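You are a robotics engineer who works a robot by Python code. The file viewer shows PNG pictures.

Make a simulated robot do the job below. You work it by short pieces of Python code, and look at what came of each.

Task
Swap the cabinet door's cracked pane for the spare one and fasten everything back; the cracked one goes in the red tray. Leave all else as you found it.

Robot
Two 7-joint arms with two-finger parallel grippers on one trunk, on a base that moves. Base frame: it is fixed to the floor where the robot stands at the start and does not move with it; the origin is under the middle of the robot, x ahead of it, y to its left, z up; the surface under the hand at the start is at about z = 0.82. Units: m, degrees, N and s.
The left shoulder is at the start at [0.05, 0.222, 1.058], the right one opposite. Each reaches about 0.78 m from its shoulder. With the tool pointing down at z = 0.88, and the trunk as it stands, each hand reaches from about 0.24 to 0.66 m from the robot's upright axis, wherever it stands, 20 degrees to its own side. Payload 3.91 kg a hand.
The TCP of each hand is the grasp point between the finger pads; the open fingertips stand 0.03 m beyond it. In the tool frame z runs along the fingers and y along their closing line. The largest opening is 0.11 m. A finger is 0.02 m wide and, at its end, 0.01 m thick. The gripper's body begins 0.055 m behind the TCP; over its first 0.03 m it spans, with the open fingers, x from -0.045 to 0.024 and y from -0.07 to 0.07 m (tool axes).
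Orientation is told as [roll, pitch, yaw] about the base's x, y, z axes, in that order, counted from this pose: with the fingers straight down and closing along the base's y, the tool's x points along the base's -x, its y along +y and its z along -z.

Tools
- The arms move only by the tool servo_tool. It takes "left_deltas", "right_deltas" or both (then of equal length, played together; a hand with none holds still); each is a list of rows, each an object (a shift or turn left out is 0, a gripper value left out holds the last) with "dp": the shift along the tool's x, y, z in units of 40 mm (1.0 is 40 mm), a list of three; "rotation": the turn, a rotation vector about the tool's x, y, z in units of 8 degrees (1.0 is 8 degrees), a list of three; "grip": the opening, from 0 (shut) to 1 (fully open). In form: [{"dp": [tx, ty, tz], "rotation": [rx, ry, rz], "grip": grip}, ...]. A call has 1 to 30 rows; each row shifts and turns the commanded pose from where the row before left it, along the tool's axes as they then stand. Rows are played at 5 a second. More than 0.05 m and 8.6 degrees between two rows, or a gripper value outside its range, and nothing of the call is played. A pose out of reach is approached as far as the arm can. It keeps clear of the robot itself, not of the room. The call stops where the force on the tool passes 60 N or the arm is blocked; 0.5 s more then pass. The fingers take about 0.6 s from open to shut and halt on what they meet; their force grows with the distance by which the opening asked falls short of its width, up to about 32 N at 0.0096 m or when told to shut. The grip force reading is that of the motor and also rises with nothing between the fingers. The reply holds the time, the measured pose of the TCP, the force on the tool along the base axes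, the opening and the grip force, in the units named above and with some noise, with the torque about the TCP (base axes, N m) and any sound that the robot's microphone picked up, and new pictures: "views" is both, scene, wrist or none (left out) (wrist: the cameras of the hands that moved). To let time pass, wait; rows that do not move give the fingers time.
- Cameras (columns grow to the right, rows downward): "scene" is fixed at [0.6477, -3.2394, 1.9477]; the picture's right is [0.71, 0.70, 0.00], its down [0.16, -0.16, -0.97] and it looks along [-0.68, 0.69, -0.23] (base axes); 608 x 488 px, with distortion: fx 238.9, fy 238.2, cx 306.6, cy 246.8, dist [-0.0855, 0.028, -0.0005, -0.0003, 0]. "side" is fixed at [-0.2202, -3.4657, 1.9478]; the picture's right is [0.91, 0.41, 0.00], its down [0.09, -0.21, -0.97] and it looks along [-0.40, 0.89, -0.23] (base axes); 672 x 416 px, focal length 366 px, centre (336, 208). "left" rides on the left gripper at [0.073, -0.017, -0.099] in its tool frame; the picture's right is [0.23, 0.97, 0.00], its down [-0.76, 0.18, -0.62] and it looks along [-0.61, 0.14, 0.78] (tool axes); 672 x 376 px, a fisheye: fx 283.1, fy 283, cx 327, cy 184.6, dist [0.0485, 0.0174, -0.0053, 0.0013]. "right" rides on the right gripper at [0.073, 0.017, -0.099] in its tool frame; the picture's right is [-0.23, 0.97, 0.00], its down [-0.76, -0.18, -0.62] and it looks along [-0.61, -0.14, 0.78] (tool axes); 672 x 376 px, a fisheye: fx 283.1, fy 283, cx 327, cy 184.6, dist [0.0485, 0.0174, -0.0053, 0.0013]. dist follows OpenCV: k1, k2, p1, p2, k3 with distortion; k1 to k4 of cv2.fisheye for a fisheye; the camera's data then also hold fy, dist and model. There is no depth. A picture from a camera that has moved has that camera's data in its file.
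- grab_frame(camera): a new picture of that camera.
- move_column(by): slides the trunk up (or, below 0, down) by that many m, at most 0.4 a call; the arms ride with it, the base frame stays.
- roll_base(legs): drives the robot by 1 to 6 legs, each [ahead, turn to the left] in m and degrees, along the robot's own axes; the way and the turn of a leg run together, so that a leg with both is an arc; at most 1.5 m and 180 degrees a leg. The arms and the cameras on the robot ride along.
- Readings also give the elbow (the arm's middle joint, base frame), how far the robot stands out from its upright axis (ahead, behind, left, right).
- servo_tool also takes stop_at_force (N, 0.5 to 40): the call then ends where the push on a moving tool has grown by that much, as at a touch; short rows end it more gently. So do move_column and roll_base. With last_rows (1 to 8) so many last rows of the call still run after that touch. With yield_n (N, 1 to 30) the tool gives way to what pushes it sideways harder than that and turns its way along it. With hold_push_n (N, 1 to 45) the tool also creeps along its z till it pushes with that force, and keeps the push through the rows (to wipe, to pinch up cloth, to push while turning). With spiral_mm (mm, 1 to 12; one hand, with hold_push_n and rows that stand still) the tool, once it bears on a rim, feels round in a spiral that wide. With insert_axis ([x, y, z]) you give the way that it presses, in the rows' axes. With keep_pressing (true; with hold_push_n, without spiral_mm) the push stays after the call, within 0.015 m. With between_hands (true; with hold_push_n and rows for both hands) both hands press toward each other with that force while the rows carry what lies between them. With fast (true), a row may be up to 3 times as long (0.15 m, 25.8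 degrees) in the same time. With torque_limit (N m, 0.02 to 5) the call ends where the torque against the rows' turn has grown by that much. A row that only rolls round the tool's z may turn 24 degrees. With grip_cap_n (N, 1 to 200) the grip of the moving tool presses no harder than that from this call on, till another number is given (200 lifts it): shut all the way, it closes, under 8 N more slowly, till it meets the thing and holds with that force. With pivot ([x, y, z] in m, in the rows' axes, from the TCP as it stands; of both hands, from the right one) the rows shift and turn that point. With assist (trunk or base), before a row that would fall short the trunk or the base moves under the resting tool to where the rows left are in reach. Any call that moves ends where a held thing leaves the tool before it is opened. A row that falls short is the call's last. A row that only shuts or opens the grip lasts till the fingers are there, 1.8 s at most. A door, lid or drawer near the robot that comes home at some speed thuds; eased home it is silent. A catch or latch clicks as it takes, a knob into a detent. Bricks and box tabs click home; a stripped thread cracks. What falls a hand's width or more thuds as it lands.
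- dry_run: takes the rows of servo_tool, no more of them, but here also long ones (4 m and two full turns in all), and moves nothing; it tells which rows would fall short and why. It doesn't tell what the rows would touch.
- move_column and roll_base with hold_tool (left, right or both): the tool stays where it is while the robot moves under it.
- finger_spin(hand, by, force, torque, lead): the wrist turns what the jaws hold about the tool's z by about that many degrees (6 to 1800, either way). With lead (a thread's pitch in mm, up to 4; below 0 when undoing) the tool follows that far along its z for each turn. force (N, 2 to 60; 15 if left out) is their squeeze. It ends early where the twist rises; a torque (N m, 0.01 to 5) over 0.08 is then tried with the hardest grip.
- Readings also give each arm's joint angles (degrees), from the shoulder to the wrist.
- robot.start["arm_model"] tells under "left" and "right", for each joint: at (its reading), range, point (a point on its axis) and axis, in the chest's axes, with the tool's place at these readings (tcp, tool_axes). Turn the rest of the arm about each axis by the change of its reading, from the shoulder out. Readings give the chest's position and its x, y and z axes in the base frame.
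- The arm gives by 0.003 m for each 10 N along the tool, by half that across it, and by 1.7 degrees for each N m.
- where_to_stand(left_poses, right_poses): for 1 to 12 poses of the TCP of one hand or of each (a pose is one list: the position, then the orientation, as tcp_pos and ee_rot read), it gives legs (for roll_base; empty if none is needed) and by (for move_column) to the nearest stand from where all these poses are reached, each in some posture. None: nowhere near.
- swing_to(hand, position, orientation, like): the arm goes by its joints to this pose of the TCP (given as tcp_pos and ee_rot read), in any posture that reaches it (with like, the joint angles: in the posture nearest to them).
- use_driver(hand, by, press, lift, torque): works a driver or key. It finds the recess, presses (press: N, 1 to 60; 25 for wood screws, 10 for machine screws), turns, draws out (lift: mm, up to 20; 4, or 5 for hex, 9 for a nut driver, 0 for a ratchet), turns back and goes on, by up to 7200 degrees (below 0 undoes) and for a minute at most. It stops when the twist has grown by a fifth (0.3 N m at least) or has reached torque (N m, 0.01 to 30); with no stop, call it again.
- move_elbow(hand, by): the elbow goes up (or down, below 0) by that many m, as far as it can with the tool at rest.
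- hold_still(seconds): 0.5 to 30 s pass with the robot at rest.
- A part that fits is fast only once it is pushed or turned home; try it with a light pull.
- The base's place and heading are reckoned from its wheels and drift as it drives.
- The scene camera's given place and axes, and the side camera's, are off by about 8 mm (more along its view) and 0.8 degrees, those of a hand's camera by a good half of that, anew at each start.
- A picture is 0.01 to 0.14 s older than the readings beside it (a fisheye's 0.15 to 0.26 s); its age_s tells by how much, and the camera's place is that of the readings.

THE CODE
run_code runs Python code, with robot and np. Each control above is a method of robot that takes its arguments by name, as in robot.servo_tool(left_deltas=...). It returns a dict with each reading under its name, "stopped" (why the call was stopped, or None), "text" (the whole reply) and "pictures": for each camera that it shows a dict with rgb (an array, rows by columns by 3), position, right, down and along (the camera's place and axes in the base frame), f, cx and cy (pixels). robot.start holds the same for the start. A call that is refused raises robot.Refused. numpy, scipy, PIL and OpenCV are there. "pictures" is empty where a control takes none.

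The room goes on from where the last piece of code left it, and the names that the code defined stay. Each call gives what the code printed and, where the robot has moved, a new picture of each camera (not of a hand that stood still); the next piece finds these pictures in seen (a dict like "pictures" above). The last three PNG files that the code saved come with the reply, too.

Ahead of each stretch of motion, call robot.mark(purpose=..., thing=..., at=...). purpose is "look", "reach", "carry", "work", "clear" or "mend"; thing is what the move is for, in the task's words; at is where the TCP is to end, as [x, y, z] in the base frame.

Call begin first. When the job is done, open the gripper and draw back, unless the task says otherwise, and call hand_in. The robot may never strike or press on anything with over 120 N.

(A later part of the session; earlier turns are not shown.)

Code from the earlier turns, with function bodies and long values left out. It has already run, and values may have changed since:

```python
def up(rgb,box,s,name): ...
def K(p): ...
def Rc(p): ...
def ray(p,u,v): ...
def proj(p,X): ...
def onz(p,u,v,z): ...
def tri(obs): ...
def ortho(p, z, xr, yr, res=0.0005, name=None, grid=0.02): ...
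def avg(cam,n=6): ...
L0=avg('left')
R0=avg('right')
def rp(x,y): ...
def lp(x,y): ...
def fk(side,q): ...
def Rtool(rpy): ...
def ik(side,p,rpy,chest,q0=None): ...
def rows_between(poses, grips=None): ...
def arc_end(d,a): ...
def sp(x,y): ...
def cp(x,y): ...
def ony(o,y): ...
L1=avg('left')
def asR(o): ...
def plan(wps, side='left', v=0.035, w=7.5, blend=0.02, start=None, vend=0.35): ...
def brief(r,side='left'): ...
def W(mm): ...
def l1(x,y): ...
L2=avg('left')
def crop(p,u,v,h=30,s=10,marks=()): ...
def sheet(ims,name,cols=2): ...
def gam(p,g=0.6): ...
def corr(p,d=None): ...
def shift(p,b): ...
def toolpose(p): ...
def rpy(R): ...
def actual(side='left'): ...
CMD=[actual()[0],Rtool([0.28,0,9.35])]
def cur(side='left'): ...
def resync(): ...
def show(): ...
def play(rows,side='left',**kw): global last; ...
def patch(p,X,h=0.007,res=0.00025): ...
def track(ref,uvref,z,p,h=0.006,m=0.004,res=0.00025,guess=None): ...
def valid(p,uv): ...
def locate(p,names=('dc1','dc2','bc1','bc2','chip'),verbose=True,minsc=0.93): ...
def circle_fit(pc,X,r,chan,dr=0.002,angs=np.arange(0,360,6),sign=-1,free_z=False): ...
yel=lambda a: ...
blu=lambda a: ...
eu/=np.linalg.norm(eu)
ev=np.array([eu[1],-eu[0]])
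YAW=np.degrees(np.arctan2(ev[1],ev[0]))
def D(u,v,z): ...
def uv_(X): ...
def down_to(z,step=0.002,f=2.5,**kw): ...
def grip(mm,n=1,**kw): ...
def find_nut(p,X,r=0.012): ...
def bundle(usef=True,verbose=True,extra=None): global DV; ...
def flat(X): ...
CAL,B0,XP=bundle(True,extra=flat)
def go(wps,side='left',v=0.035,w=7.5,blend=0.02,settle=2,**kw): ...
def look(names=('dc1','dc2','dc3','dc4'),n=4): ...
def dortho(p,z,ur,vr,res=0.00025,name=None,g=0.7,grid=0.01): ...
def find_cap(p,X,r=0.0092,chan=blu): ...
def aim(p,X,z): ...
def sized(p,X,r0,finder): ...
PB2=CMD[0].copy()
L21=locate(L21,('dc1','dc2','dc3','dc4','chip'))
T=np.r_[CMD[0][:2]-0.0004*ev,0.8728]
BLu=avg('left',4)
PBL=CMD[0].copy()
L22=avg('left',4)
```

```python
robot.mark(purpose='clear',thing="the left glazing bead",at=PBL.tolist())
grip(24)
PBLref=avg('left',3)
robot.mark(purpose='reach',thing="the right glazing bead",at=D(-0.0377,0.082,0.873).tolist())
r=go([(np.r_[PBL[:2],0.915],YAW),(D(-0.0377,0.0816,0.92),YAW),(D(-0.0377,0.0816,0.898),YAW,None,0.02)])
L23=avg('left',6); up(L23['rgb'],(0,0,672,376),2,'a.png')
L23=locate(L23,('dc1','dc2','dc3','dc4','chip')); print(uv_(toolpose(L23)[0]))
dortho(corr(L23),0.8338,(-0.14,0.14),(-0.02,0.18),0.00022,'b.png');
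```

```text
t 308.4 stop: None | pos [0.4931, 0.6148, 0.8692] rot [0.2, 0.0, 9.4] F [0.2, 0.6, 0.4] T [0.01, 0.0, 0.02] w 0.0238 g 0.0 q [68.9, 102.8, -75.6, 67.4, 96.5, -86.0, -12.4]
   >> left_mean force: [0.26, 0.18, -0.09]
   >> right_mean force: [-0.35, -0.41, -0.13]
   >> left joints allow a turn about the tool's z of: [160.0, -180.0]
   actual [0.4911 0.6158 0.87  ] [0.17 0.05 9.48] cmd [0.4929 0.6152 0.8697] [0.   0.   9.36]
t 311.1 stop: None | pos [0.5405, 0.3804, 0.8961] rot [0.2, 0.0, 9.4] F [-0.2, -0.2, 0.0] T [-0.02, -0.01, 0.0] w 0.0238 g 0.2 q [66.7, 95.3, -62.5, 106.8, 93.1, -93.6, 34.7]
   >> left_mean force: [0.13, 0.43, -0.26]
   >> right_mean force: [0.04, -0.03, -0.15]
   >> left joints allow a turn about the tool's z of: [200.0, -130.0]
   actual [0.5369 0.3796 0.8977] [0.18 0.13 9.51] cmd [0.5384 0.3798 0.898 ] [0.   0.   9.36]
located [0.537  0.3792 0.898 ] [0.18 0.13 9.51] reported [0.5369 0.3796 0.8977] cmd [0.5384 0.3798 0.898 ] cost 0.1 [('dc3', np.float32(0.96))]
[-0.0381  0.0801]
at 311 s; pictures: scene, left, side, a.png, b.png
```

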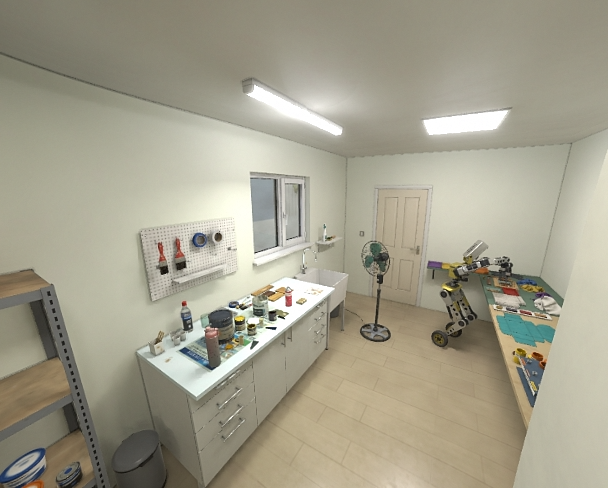

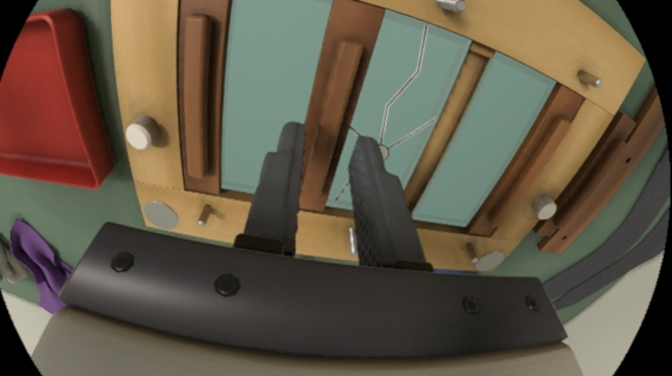

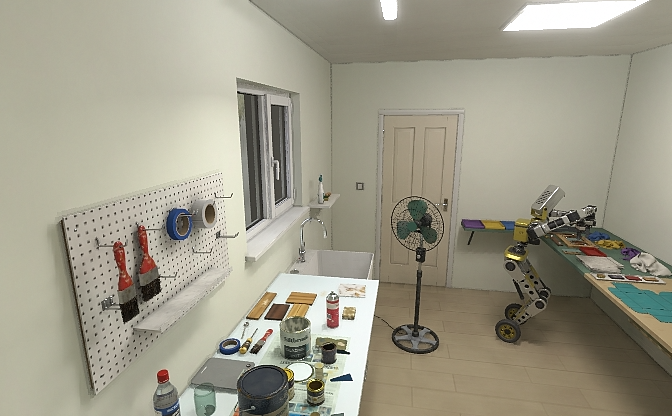

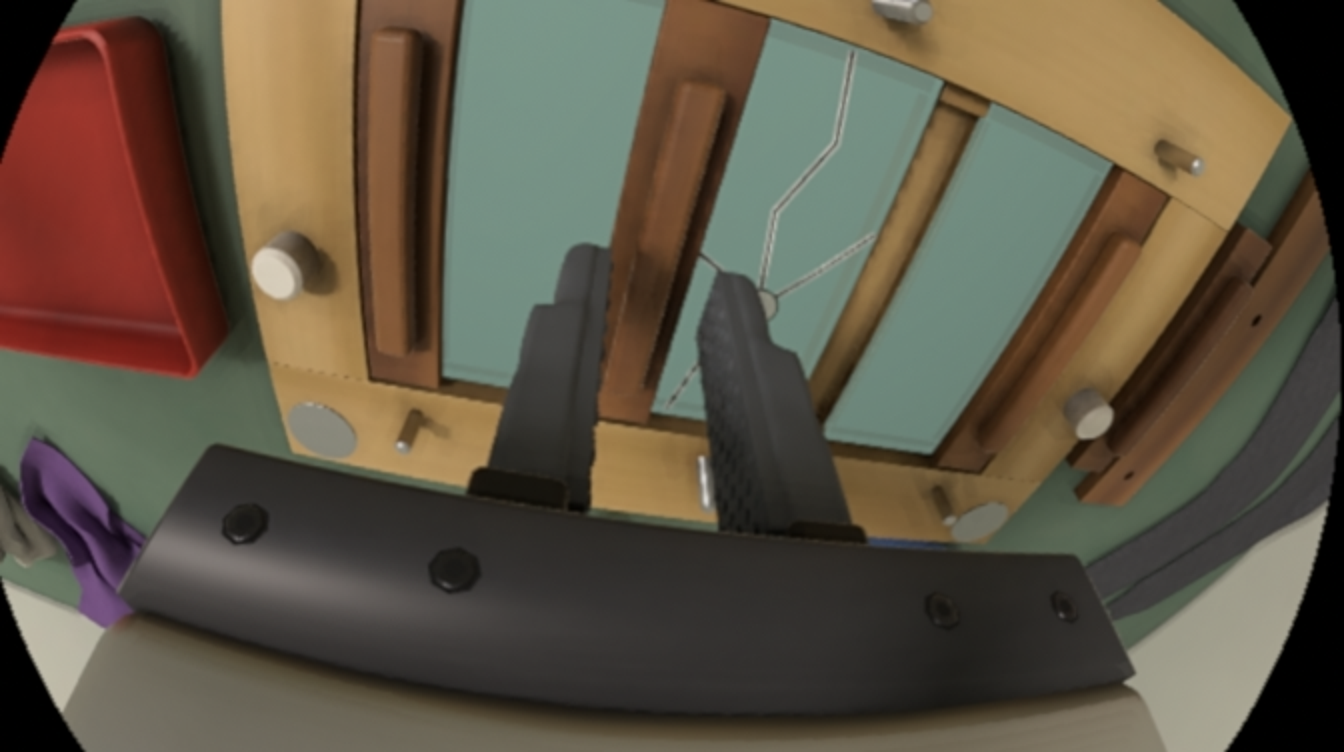

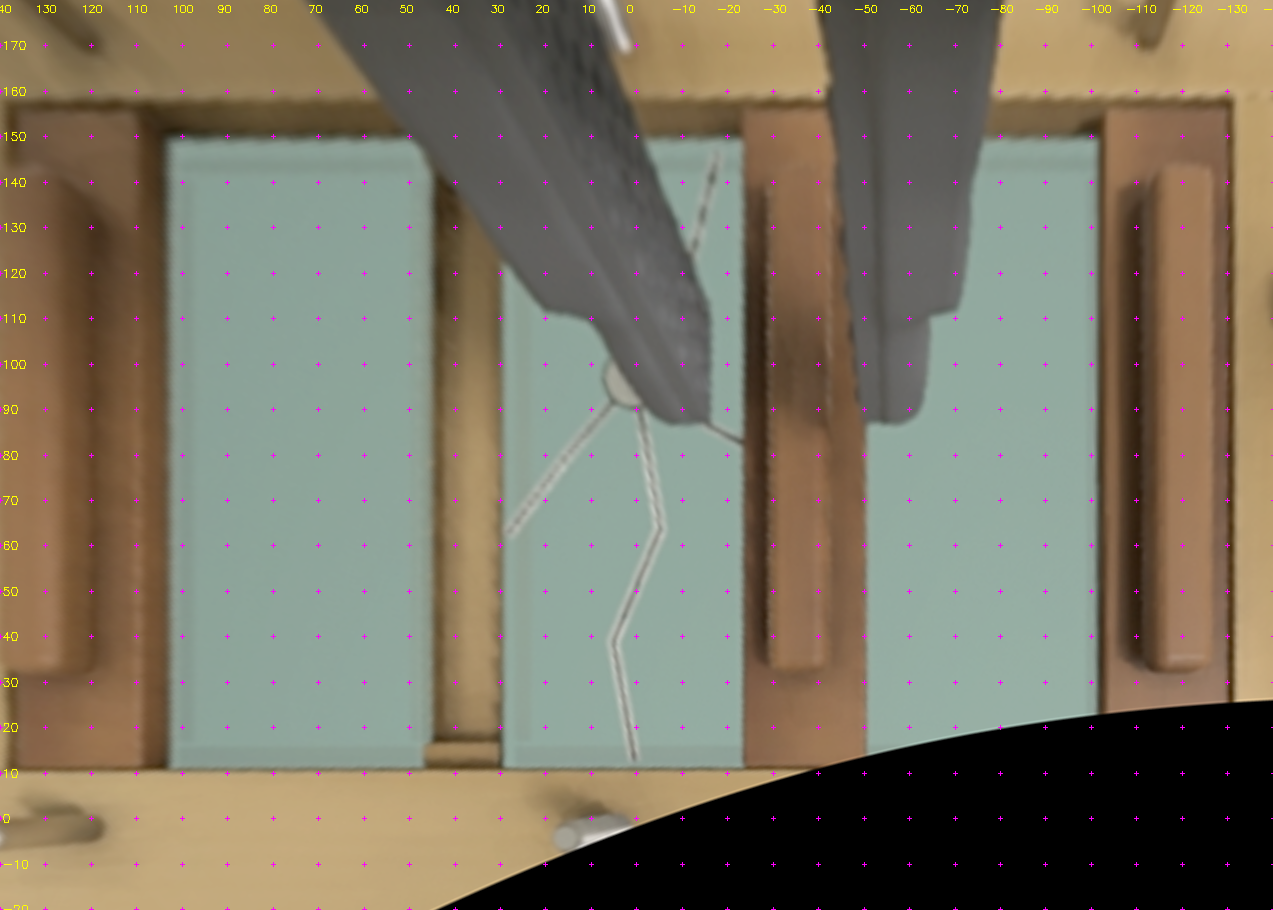

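```python
p1=corr(corr(L1,DV['L1'])); p2=corr(corr(L2,DV['L2']))
a=dortho(p1,0.821,(-0.42,-0.12),(-0.17,0.22),0.0005,grid=0.02); b=dortho(p1,0.848,(-0.42,-0.12),(-0.17,0.22),0.0005,grid=0.02)
sheet([a,b],'b.png')
T=np.r_[CMD[0][:2]+0.0004*eu+0.0008*ev,0.8728]
r=go([(T,YAW,None,0.01)],settle=0,blend=0)
r=grip(0,2)
BR=avg('left',4); BRpose=[CMD[0].copy(),CMD[1].copy()]
PBR=D(-0.205,-0.055,0.87)
robot.mark(purpose='carry',thing="the right glazing bead",at=PBR.tolist())
r=go([(T+[0,0,0.022],YAW,None,0.005)],stop_at_force=5)
BRu=avg('left',4)
wps=[(T+[0,0,0.055],YAW),(np.r_[PBR[:2],0.928],YAW),(np.r_[PBR[:2],0.877],YAW,None,0.02)]
print(robot.dry_run(left_deltas=plan(wps))['text'])
```

```text
t 312.2 stop: None | pos [0.541, 0.382, 0.8718] rot [0.2, 0.0, 9.3] F [-0.4, -0.1, -0.1] T [-0.01, 0.0, 0.01] w 0.0238 g 0.1 q [64.2, 95.4, -64.9, 106.6, 91.9, -88.8, 34.3]
   >> left joints allow a turn about the tool's z of: [200.0, -130.0]
   actual [0.5398 0.3803 0.8718] [0.26 0.01 9.42] cmd [0.5391 0.3803 0.8728] [0.   0.   9.36]
t 313.0 stop: None | pos [0.541, 0.3811, 0.8715] rot [0.2, 0.0, 9.3] F [-0.6, 0.1, 0.0] T [0.04, -0.03, 0.0] w 0.0108 g 32.0 q [64.2, 95.4, -64.9, 106.8, 91.9, -88.8, 34.5]
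   >> left_mean force: [0.22, -0.56, 0.09]
   >> right_mean force: [0.06, -0.13, 0.21]
   >> left joints allow a turn about the tool's z of: [200.0, -130.0]
   actual [0.5396 0.3798 0.8718] [0.27 0.01 9.43] cmd [0.5391 0.3803 0.8728] [0.   0.   9.36]
t 314.8 stop: None | pos [0.5417, 0.3809, 0.8936] rot [0.2, 0.0, 9.3] F [0.1, -0.2, -0.6] T [0.0, -0.01, 0.0] w 0.0108 g 32.7 q [65.8, 95.2, -62.2, 106.5, 93.0, -93.1, 34.5]
   >> left_mean force: [0.13, -0.59, -0.72]
   >> right_mean force: [-0.37, -0.31, 0.18]
   >> left joints allow a turn about the tool's z of: [200.0, -130.0]
   actual [0.5382 0.3809 0.8943] [0.24 0.07 9.42] cmd [0.5391 0.3803 0.8948] [0.   0.   9.36]
every row is in reach
at 315 s; pictures: scene, left, side, b.png
```

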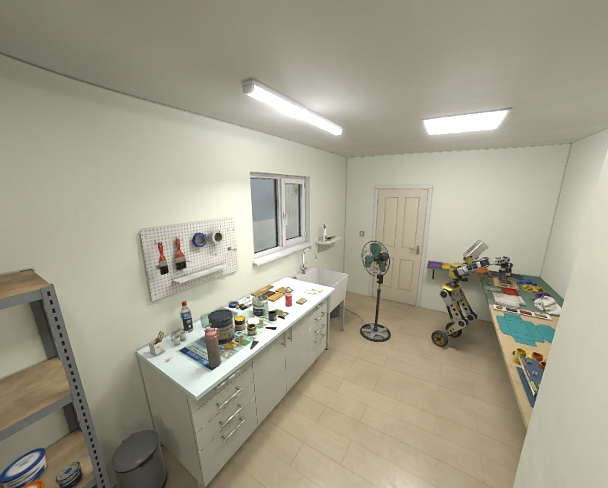

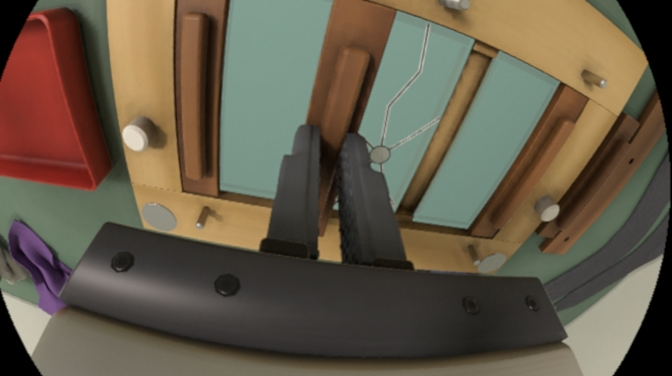

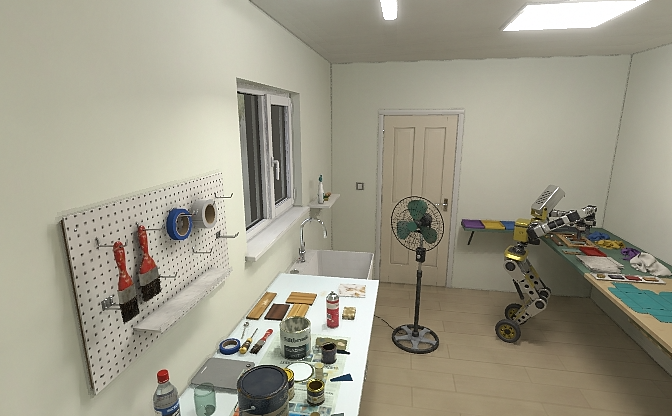

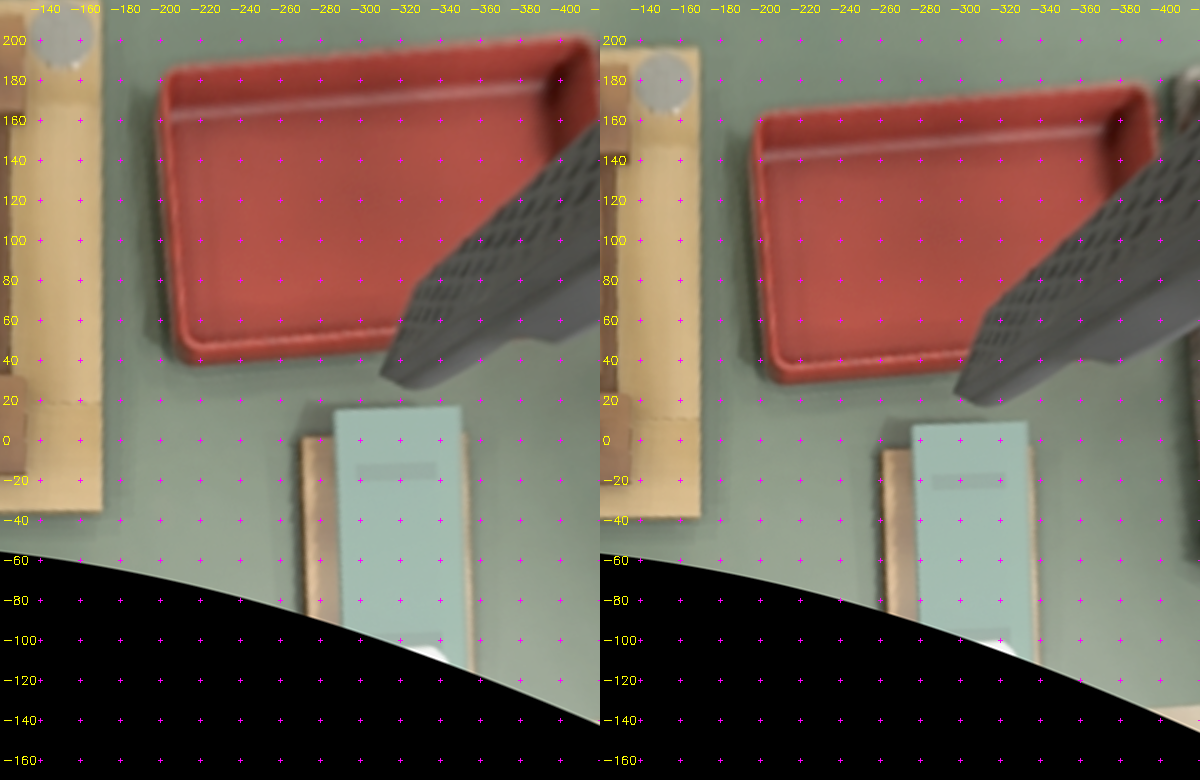

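```python
r=go(wps,settle=0)
r=down_to(0.864); PBR=CMD[0].copy(); print(PBR)
assert r['stopped']
robot.mark(purpose='clear',thing="the right glazing bead",at=PBR.tolist())
grip(24)
L24=avg('left',6); up(L24['rgb'],(0,0,672,376),2,'a.png')
```

```text
t 317.5 stop: None | pos [0.4329, 0.1927, 0.876] rot [0.2, 0.0, 9.3] F [0.2, -0.3, -0.5] T [0.01, 0.01, 0.01] w 0.0108 g 31.7 q [68.9, 81.6, -65.0, 143.0, 91.4, -95.0, 83.4]
   >> left joints allow a turn about the tool's z of: [250.0, -80.0]
   actual [0.4312 0.1945 0.8767] [ 0.15 -0.09  9.36] cmd [0.4308 0.1925 0.877 ] [0.   0.   9.36]
t 319.1 stop: stopped in row 6 (left hand): the force on the tool changed by as much as was asked; the commanded pose now lies on the row's line, as far along as the tool got | pos [0.4316, 0.1934, 0.8681] rot [0.2, 0.0, 9.3] F [-0.7, 0.1, -0.5] T [-0.02, -0.02, -0.02] w 0.0108 g 32.0 q [67.6, 81.7, -65.8, 143.1, 89.7, -93.9, 83.3]
   >> left joints allow a turn about the tool's z of: [250.0, -90.0]
   >> stopped in row 6 (left hand): the force on the tool changed by as much as was asked; the commanded pose now lies on the row's line, as far along as the tool got
   actual [0.4309 0.193  0.8686] [0.24 0.   9.46] cmd [0.4309 0.193  0.8686] [0.24 0.   9.46]
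[0.43084118 0.19250441 0.86833924]
t 319.7 stop: None | pos [0.4315, 0.1934, 0.8681] rot [0.2, 0.0, 9.3] F [-0.8, -0.4, 0.2] T [0.04, -0.01, -0.02] w 0.0235 g 0.0 q [67.6, 81.7, -65.8, 143.1, 89.7, -93.9, 83.3]
   >> left_mean force: [-0.19, -0.14, -0.09]
   >> right_mean force: [-0.2, 0.21, -0.02]
   >> left joints allow a turn about the tool's z of: [250.0, -90.0]
   actual [0.4308 0.193  0.8686] [0.24 0.   9.46] cmd [0.4308 0.1925 0.8683] [0.   0.   9.36]
at 320 s; pictures: scene, left, side, a.png
```

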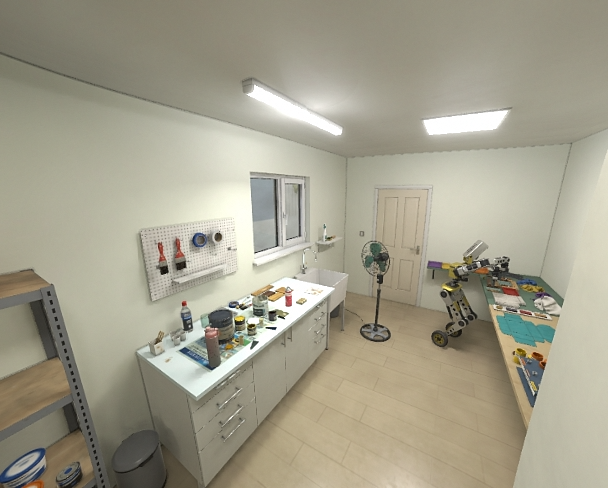

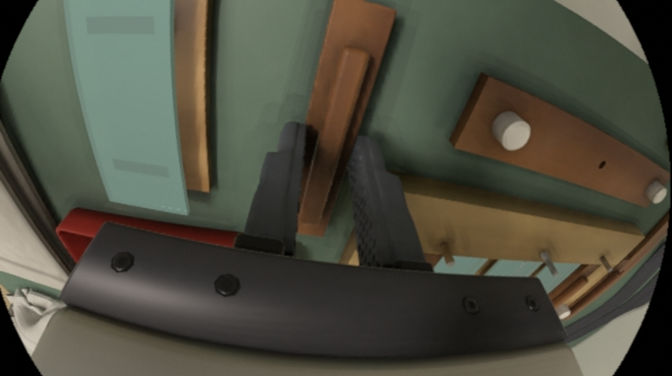

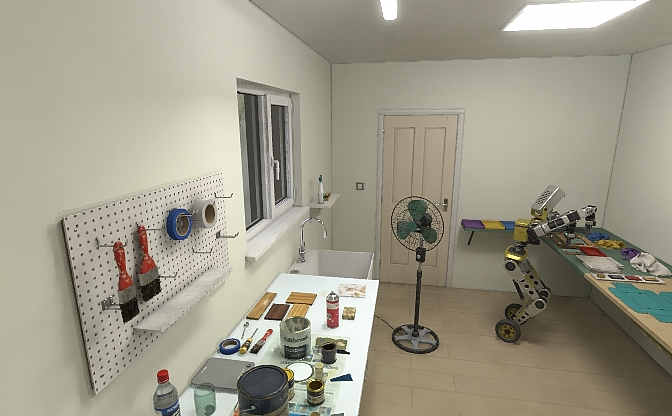

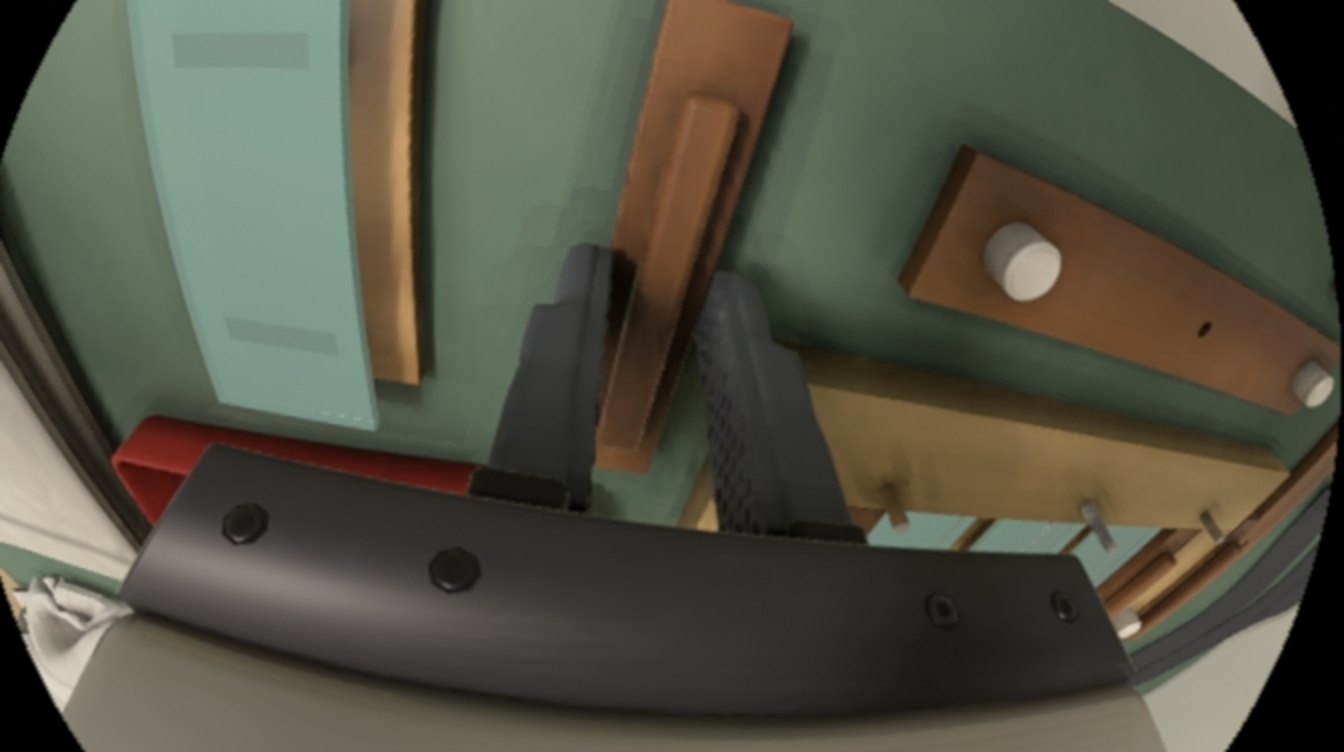

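```python
pc=corr(L24); p0=shift(corr(corr(L0,DV['L0'])),B0)
print('spare far-left',tri([(pc,189.0,214.2),(p1,228.3,93.5)]),'far-right',tri([(pc,108.8,200.3),(p1,182.8,105)]))
sheet([crop(gam(L24),189,214,20,8),crop(gam(L24),109,200,20,8),crop(gam(L1),228,93,20,8),crop(gam(L1),183,105,20,8),crop(gam(L0),94,95,20,8),crop(gam(L0),130,92,20,8),crop(gam(L1),297,100,20,8),crop(gam(L1),325,192,20,8)],'a.png',4)
sheet([dortho(pc,0.8297,(-0.145,-0.075),(-0.125,-0.055),0.000125),dortho(pc,0.8427,(-0.145,-0.075),(-0.125,-0.055),0.000125)],'b.png')
sheet([dortho(pc,0.838,(-0.36,-0.25),(-0.14,0.03),0.00025),dortho(p1,0.838,(-0.36,-0.25),(-0.14,0.03),0.00025),dortho(p0,0.838,(-0.36,-0.25),(-0.14,0.03),0.00025)],'c.png',3)
```

```text
spare far-left (array([0.5102, 0.1289, 0.8372]), [array([-0.1,  0. ]), array([ 0.1, -0. ])]) far-right (array([0.5184, 0.0715, 0.8407]), [array([1. , 0.2]), array([-0.6,  0. ])])
at 320 s; pictures: a.png, b.png, c.png
```

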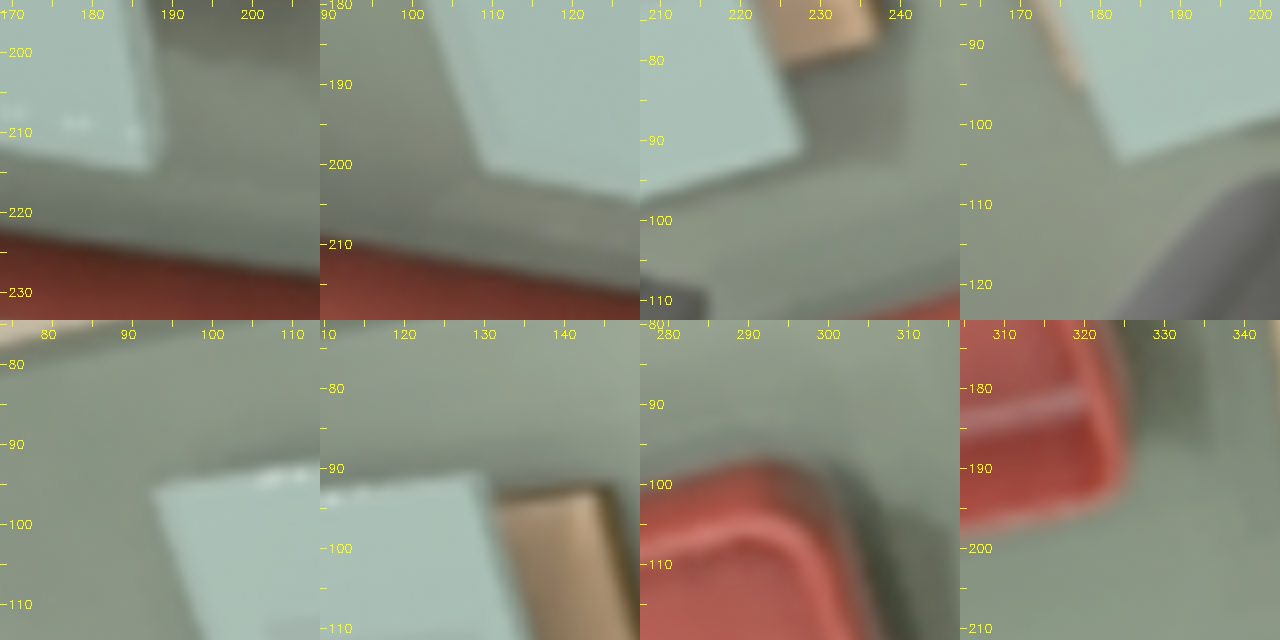

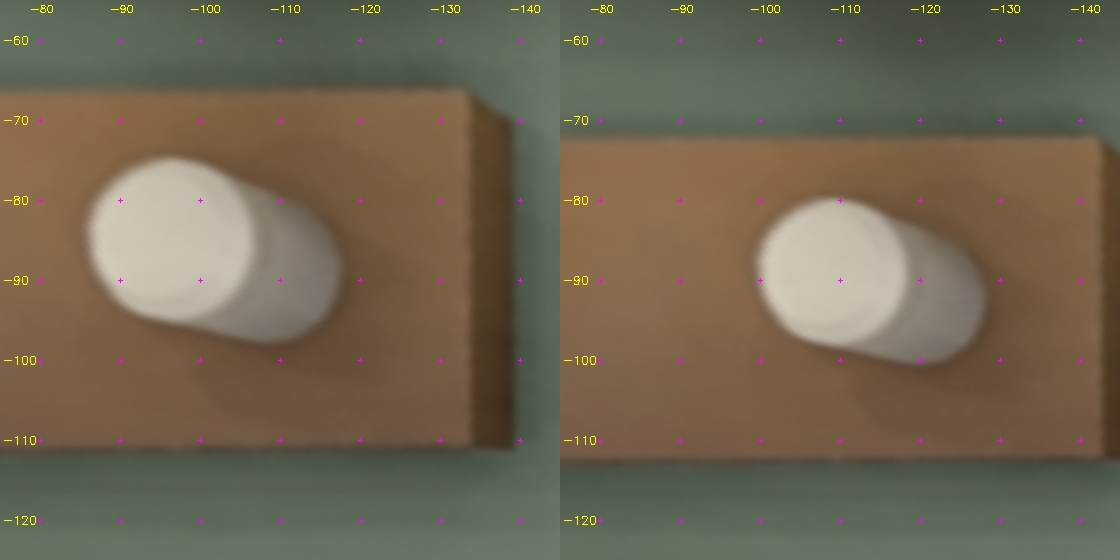

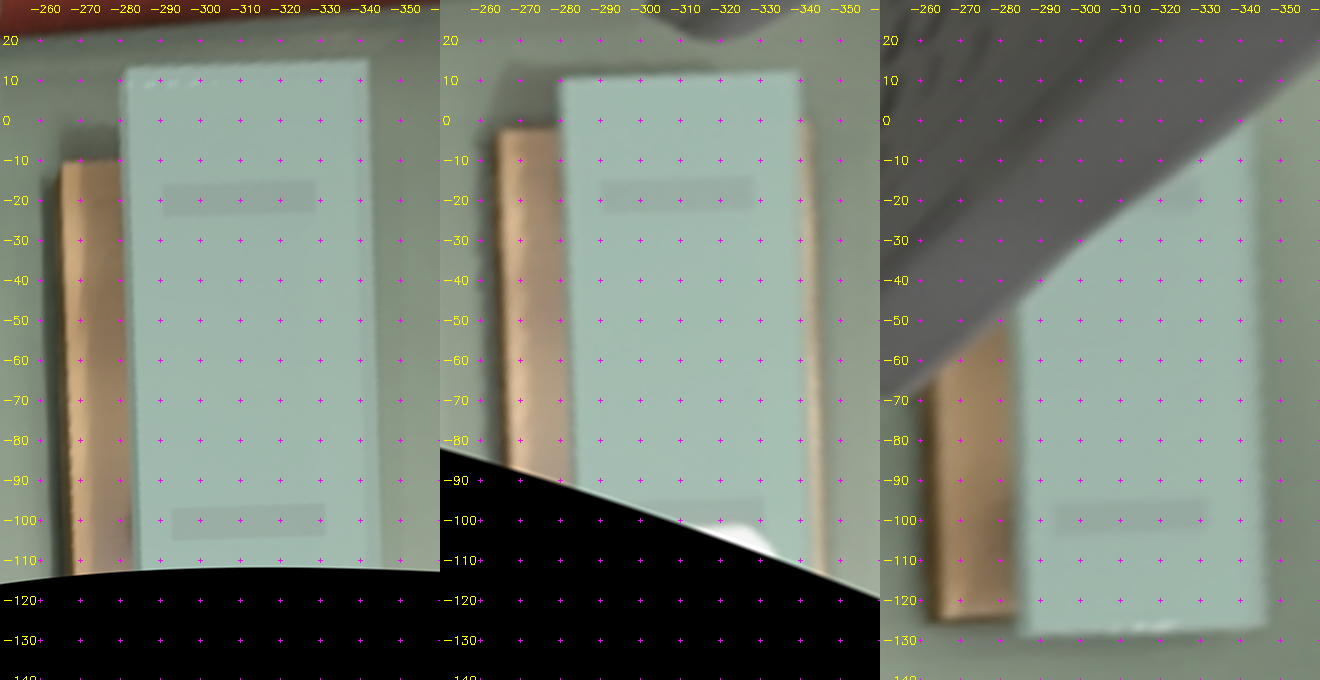

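```python
robot.mark(purpose='reach',thing="the cracked pane",at=D(0,0.082,0.859).tolist())
r=go([(np.r_[PBR[:2],0.92],YAW,W(28)),(D(0,0.0822,0.925),YAW,W(65)),(D(0,0.0822,0.888),YAW,None,0.02)])
L25=avg('left',10); up(L25['rgb'],(0,0,672,376),2,'a.png')
dortho(corr(L25),0.8338,(-0.075,0.075),(0.005,0.17),0.00014,'b.png');
def stretch(im,lo=2,hi=98):
    a,b=np.percentile(im,[lo,hi]); return np.clip((im.astype(float)-a)/(b-a)*255,0,255).astype(np.uint8)
a=dortho(corr(L22),0.8338,(0.01,0.065),(0.03,0.16),0.000125,grid=0.005); b=dortho(corr(L23),0.8338,(0.01,0.065),(0.005,0.135),0.000125,grid=0.005)
sheet([a[:1040,:440],b[:1040,:440]],'c.png')
```

```text
t 322.6 stop: None | pos [0.535, 0.4184, 0.8868] rot [0.0, 0.1, 9.5] F [-0.1, 0.2, 0.5] T [-0.01, 0.0, 0.0] w 0.0652 g 0.1 q [64.5, 99.0, -63.7, 102.6, 94.1, -90.3, 27.2]
   >> left_mean force: [0.0, -0.04, -0.09]
   >> right_mean force: [-0.12, 0.38, 0.33]
   >> left joints allow a turn about the tool's z of: [200.0, -140.0]
   actual [0.5328 0.418  0.8891] [-0.    0.19  9.5 ] cmd [0.5329 0.4171 0.888 ] [0.   0.   9.36]
at 323 s; pictures: scene, left, side, a.png, b.png, c.png
```

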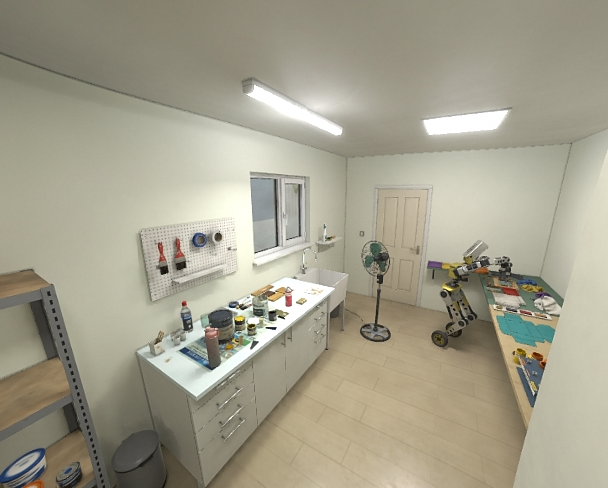

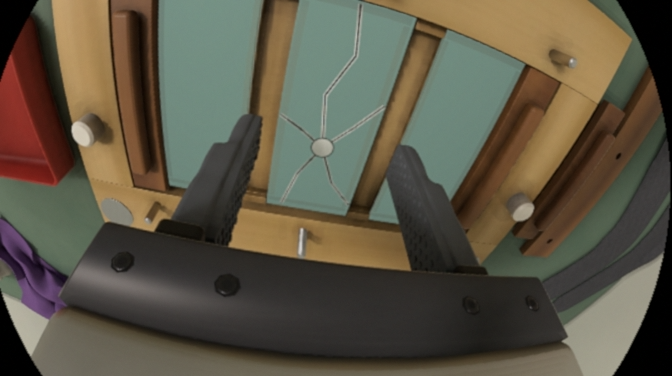

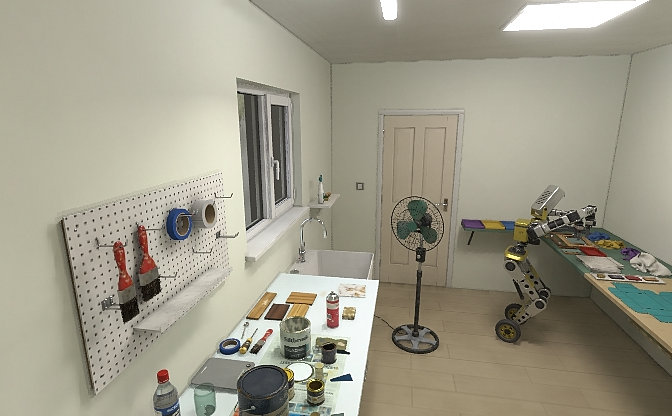

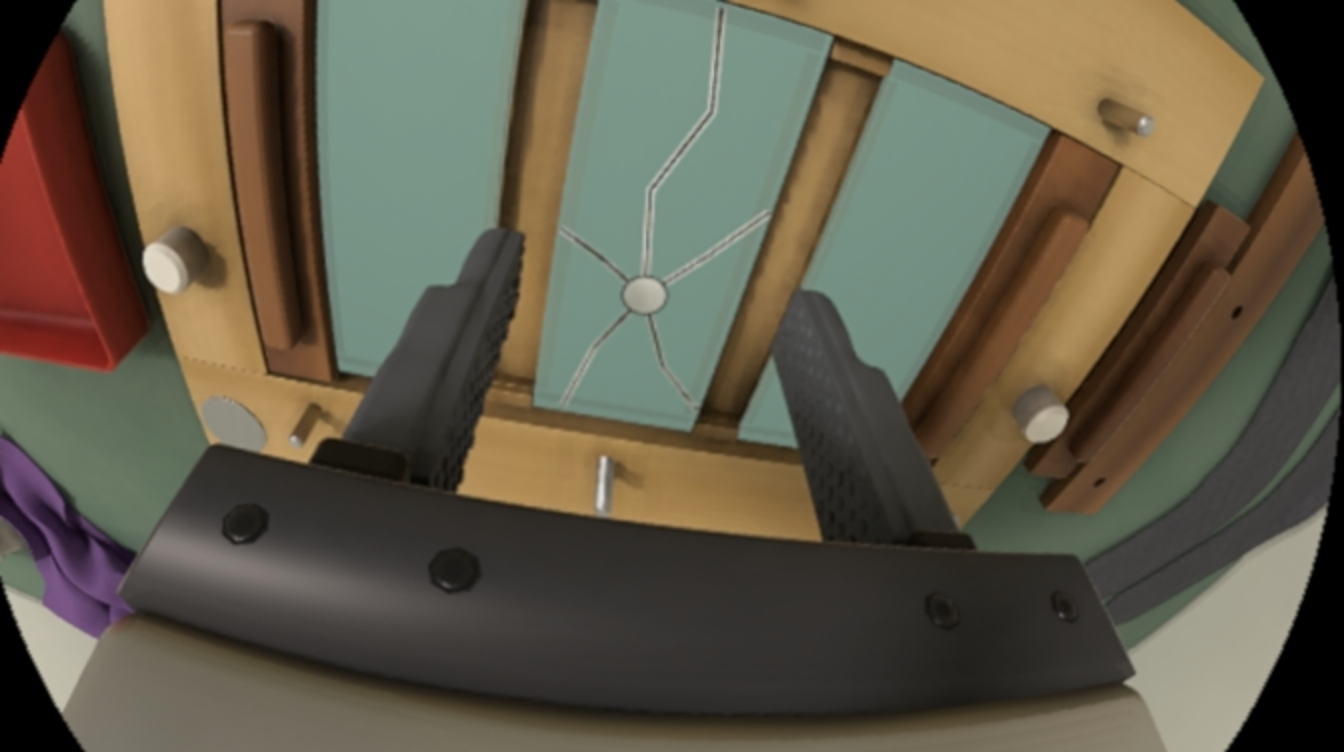

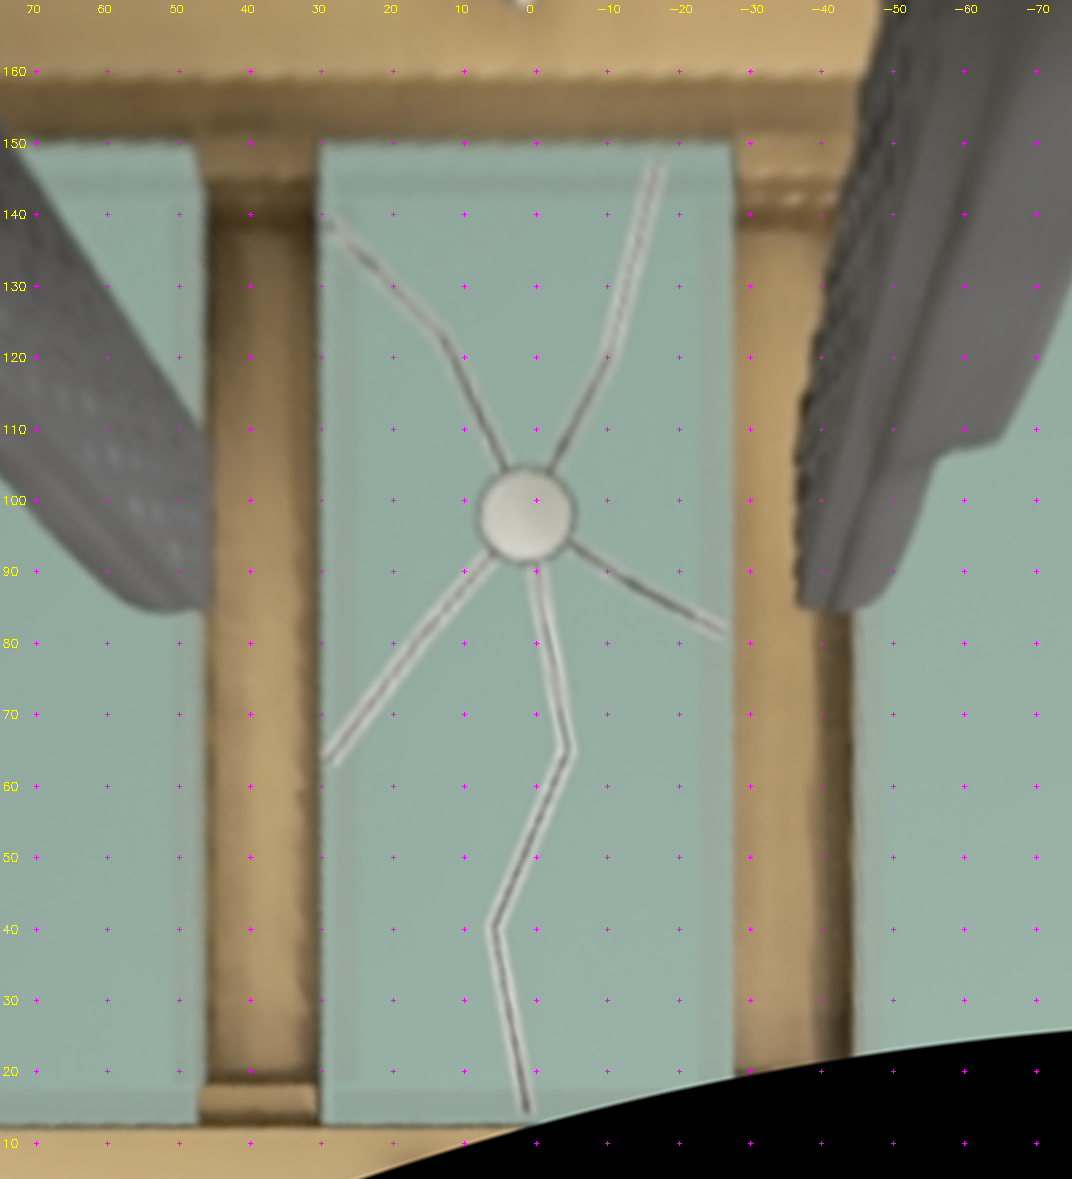

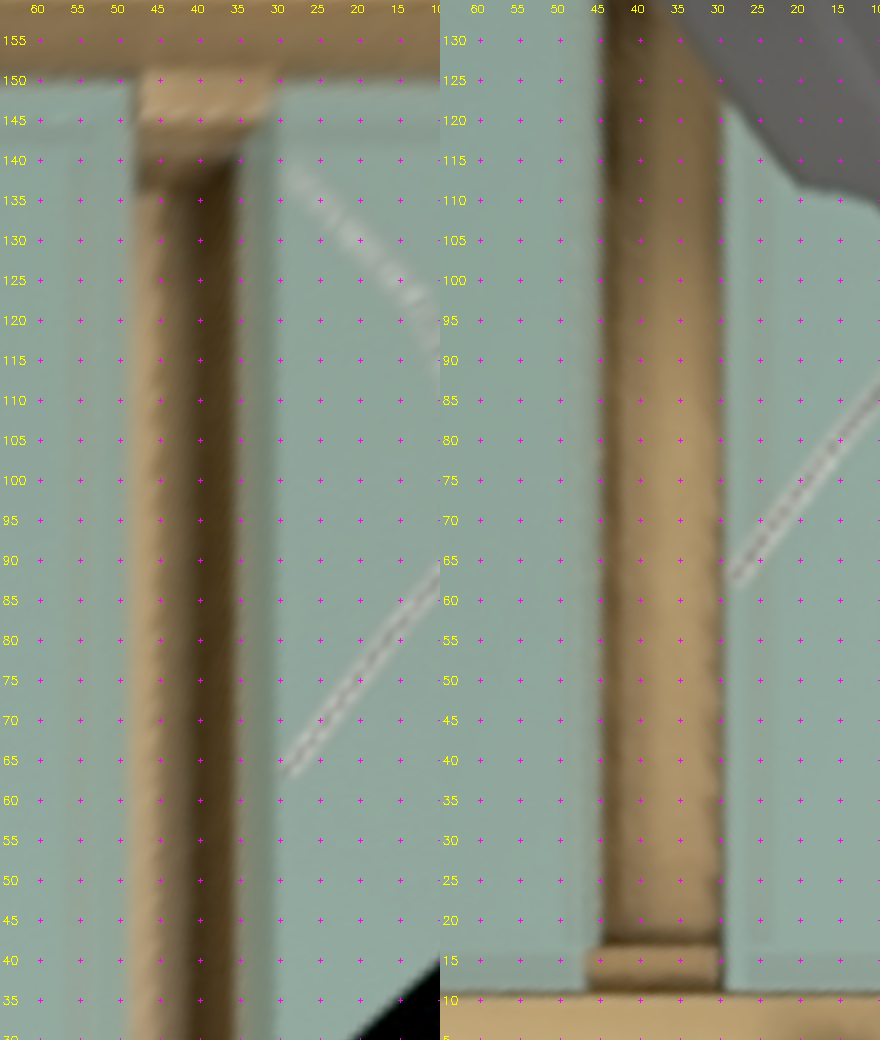

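```python
T=np.r_[CMD[0][:2]+0.0003*eu,0.8588]
r=go([(np.r_[T[:2],0.870],YAW,None,0.01)],settle=0)
r=down_to(0.8588,step=0.003,f=3)
assert not r['stopped']
r=grip(0,3,grip_cap_n=12)
PN=avg('left',6); PNpose=[CMD[0].copy(),CMD[1].copy()]; up(PN['rgb'],(0,0,672,376),2,'a.png')
```

```text
t 323.7 stop: None | pos [0.5361, 0.4179, 0.8706] rot [0.0, 0.1, 9.5] F [-1.0, -0.6, -0.4] T [-0.02, 0.0, 0.0] w 0.0652 g 0.0 q [63.0, 99.0, -65.7, 102.8, 93.5, -86.8, 27.2]
   >> left joints allow a turn about the tool's z of: [200.0, -140.0]
   actual [0.5347 0.4179 0.8702] [0.03 0.13 9.46] cmd [0.5328 0.4174 0.87  ] [0.   0.   9.36]
t 325.0 stop: None | pos [0.5347, 0.4189, 0.8594] rot [0.0, 0.1, 9.5] F [-0.5, 0.3, -0.6] T [0.02, 0.02, 0.04] w 0.0652 g 0.1 q [62.0, 99.0, -66.9, 102.8, 93.2, -84.7, 27.2]
   >> left joints allow a turn about the tool's z of: [200.0, -140.0]
   actual [0.5328 0.4177 0.8599] [-0.06  0.14  9.46] cmd [0.5328 0.4174 0.8588] [0.   0.   9.36]
t 326.7 stop: None | pos [0.5346, 0.419, 0.8592] rot [0.0, 0.1, 9.5] F [0.9, 0.3, 0.2] T [0.02, 0.0, 0.0] w 0.0573 g 9.3 q [62.0, 99.0, -66.9, 102.8, 93.2, -84.6, 27.2]
   >> left_mean force: [-0.17, -0.04, -0.11]
   >> right_mean force: [0.1, -0.03, 0.08]
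   >> left joints allow a turn about the tool's z of: [200.0, -140.0]
   actual [0.5327 0.4178 0.8597] [-0.06  0.17  9.48] cmd [0.5328 0.4174 0.8588] [0.   0.   9.36]
at 327 s; pictures: scene, left, side, a.png
```

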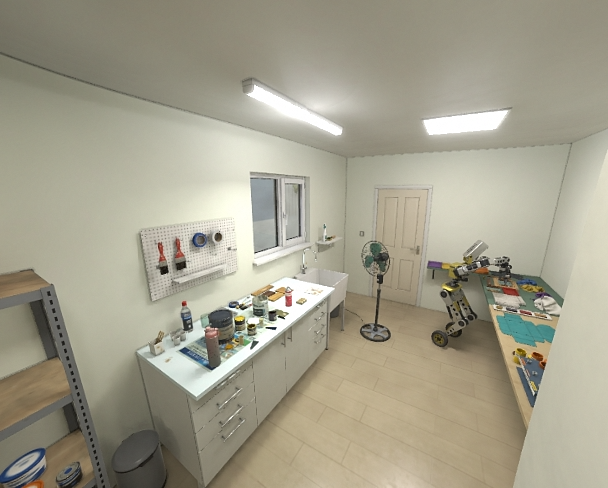

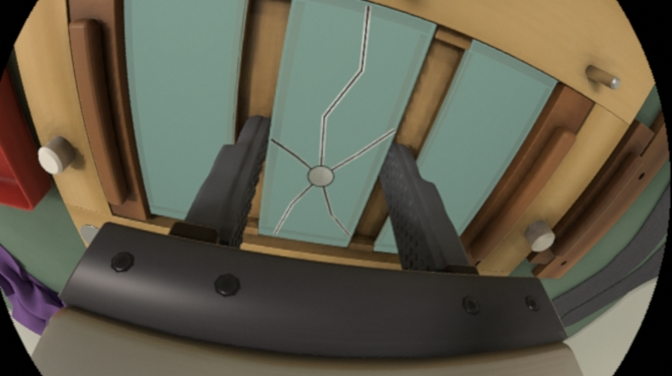

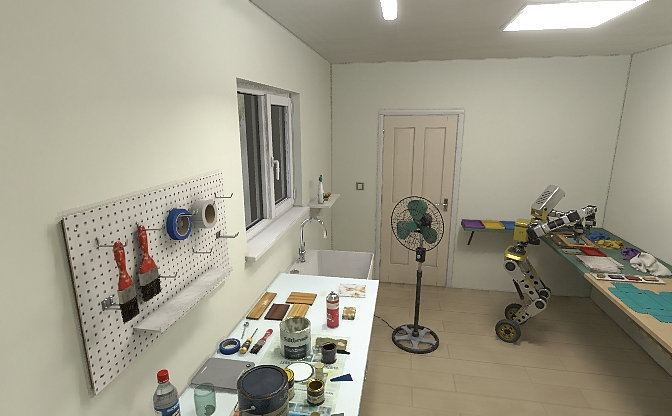

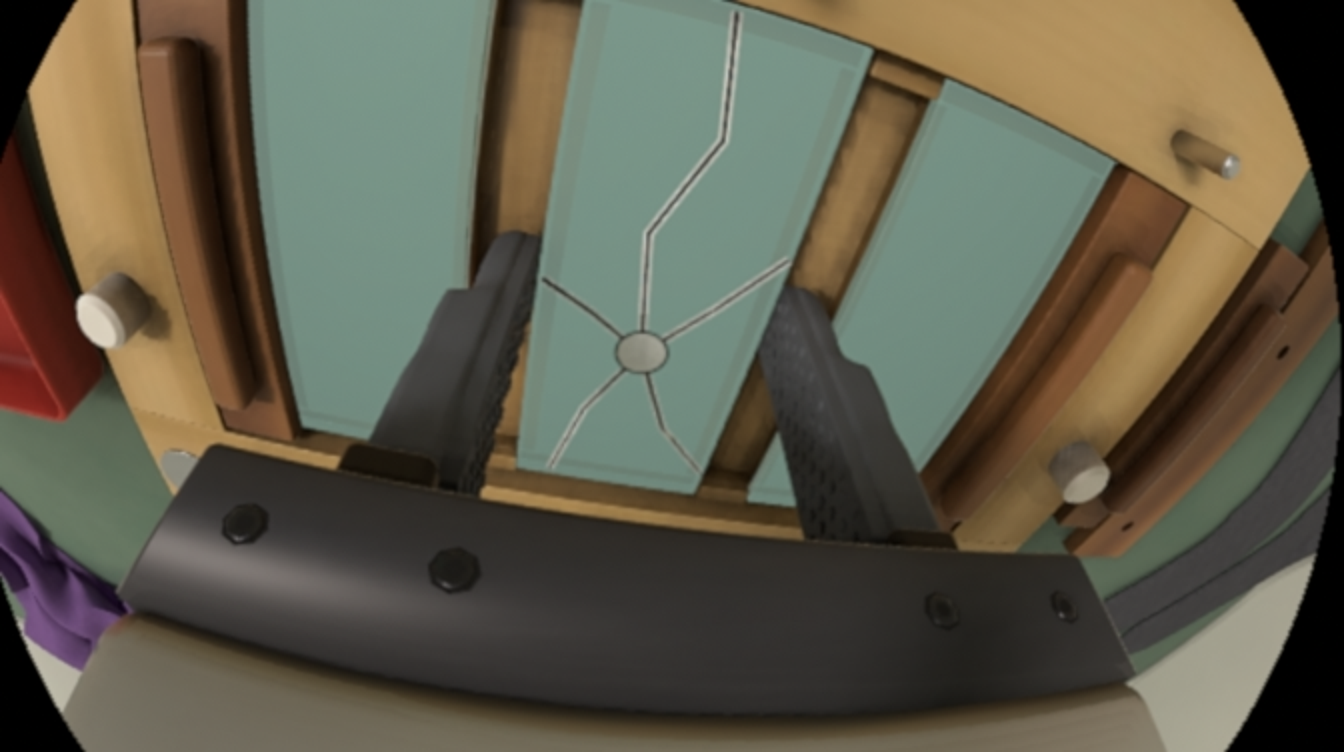

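```python
TR=D(-0.300,0.105,0.856)
robot.mark(purpose='carry',thing="the cracked pane",at=TR.tolist())
r=go([(T+[0,0,0.022],YAW,None,0.004)],stop_at_force=5)
PNu=avg('left',6); up(PNu['rgb'],(0,0,672,376),2,'a.png')
# tray
pr=R0
sheet([dortho(p1,0.850,(-0.42,-0.18),(0.01,0.20),0.0004,grid=0.02),dortho(shift(R0,B0),0.850,(-0.42,-0.18),(0.01,0.20),0.0004,grid=0.02),dortho(avg('right',3),0.850,(-0.42,-0.18),(0.01,0.20),0.0004,grid=0.02),dortho(corr(L25),0.850,(-0.42,-0.18),(0.01,0.20),0.0004,grid=0.02)],'b.png')
```

```text
t 329.0 stop: None | pos [0.5338, 0.4187, 0.88] rot [0.0, 0.0, 9.5] F [-0.1, -0.7, -0.2] T [-0.02, 0.03, -0.01] w 0.0573 g 9.4 q [67.0, 98.9, -66.8, 102.7, 93.5, -89.7, 27.1]
   >> left_mean force: [-0.09, 0.1, -0.95]
   >> right_mean force: [0.1, -0.13, 0.03]
   >> left joints allow a turn about the tool's z of: [200.0, -140.0]
   actual [0.5334 0.4189 0.8832] [0.09 0.11 9.43] cmd [0.5328 0.4174 0.8808] [0.   0.   9.36]
at 329 s; pictures: scene, left, side, a.png, b.png
```

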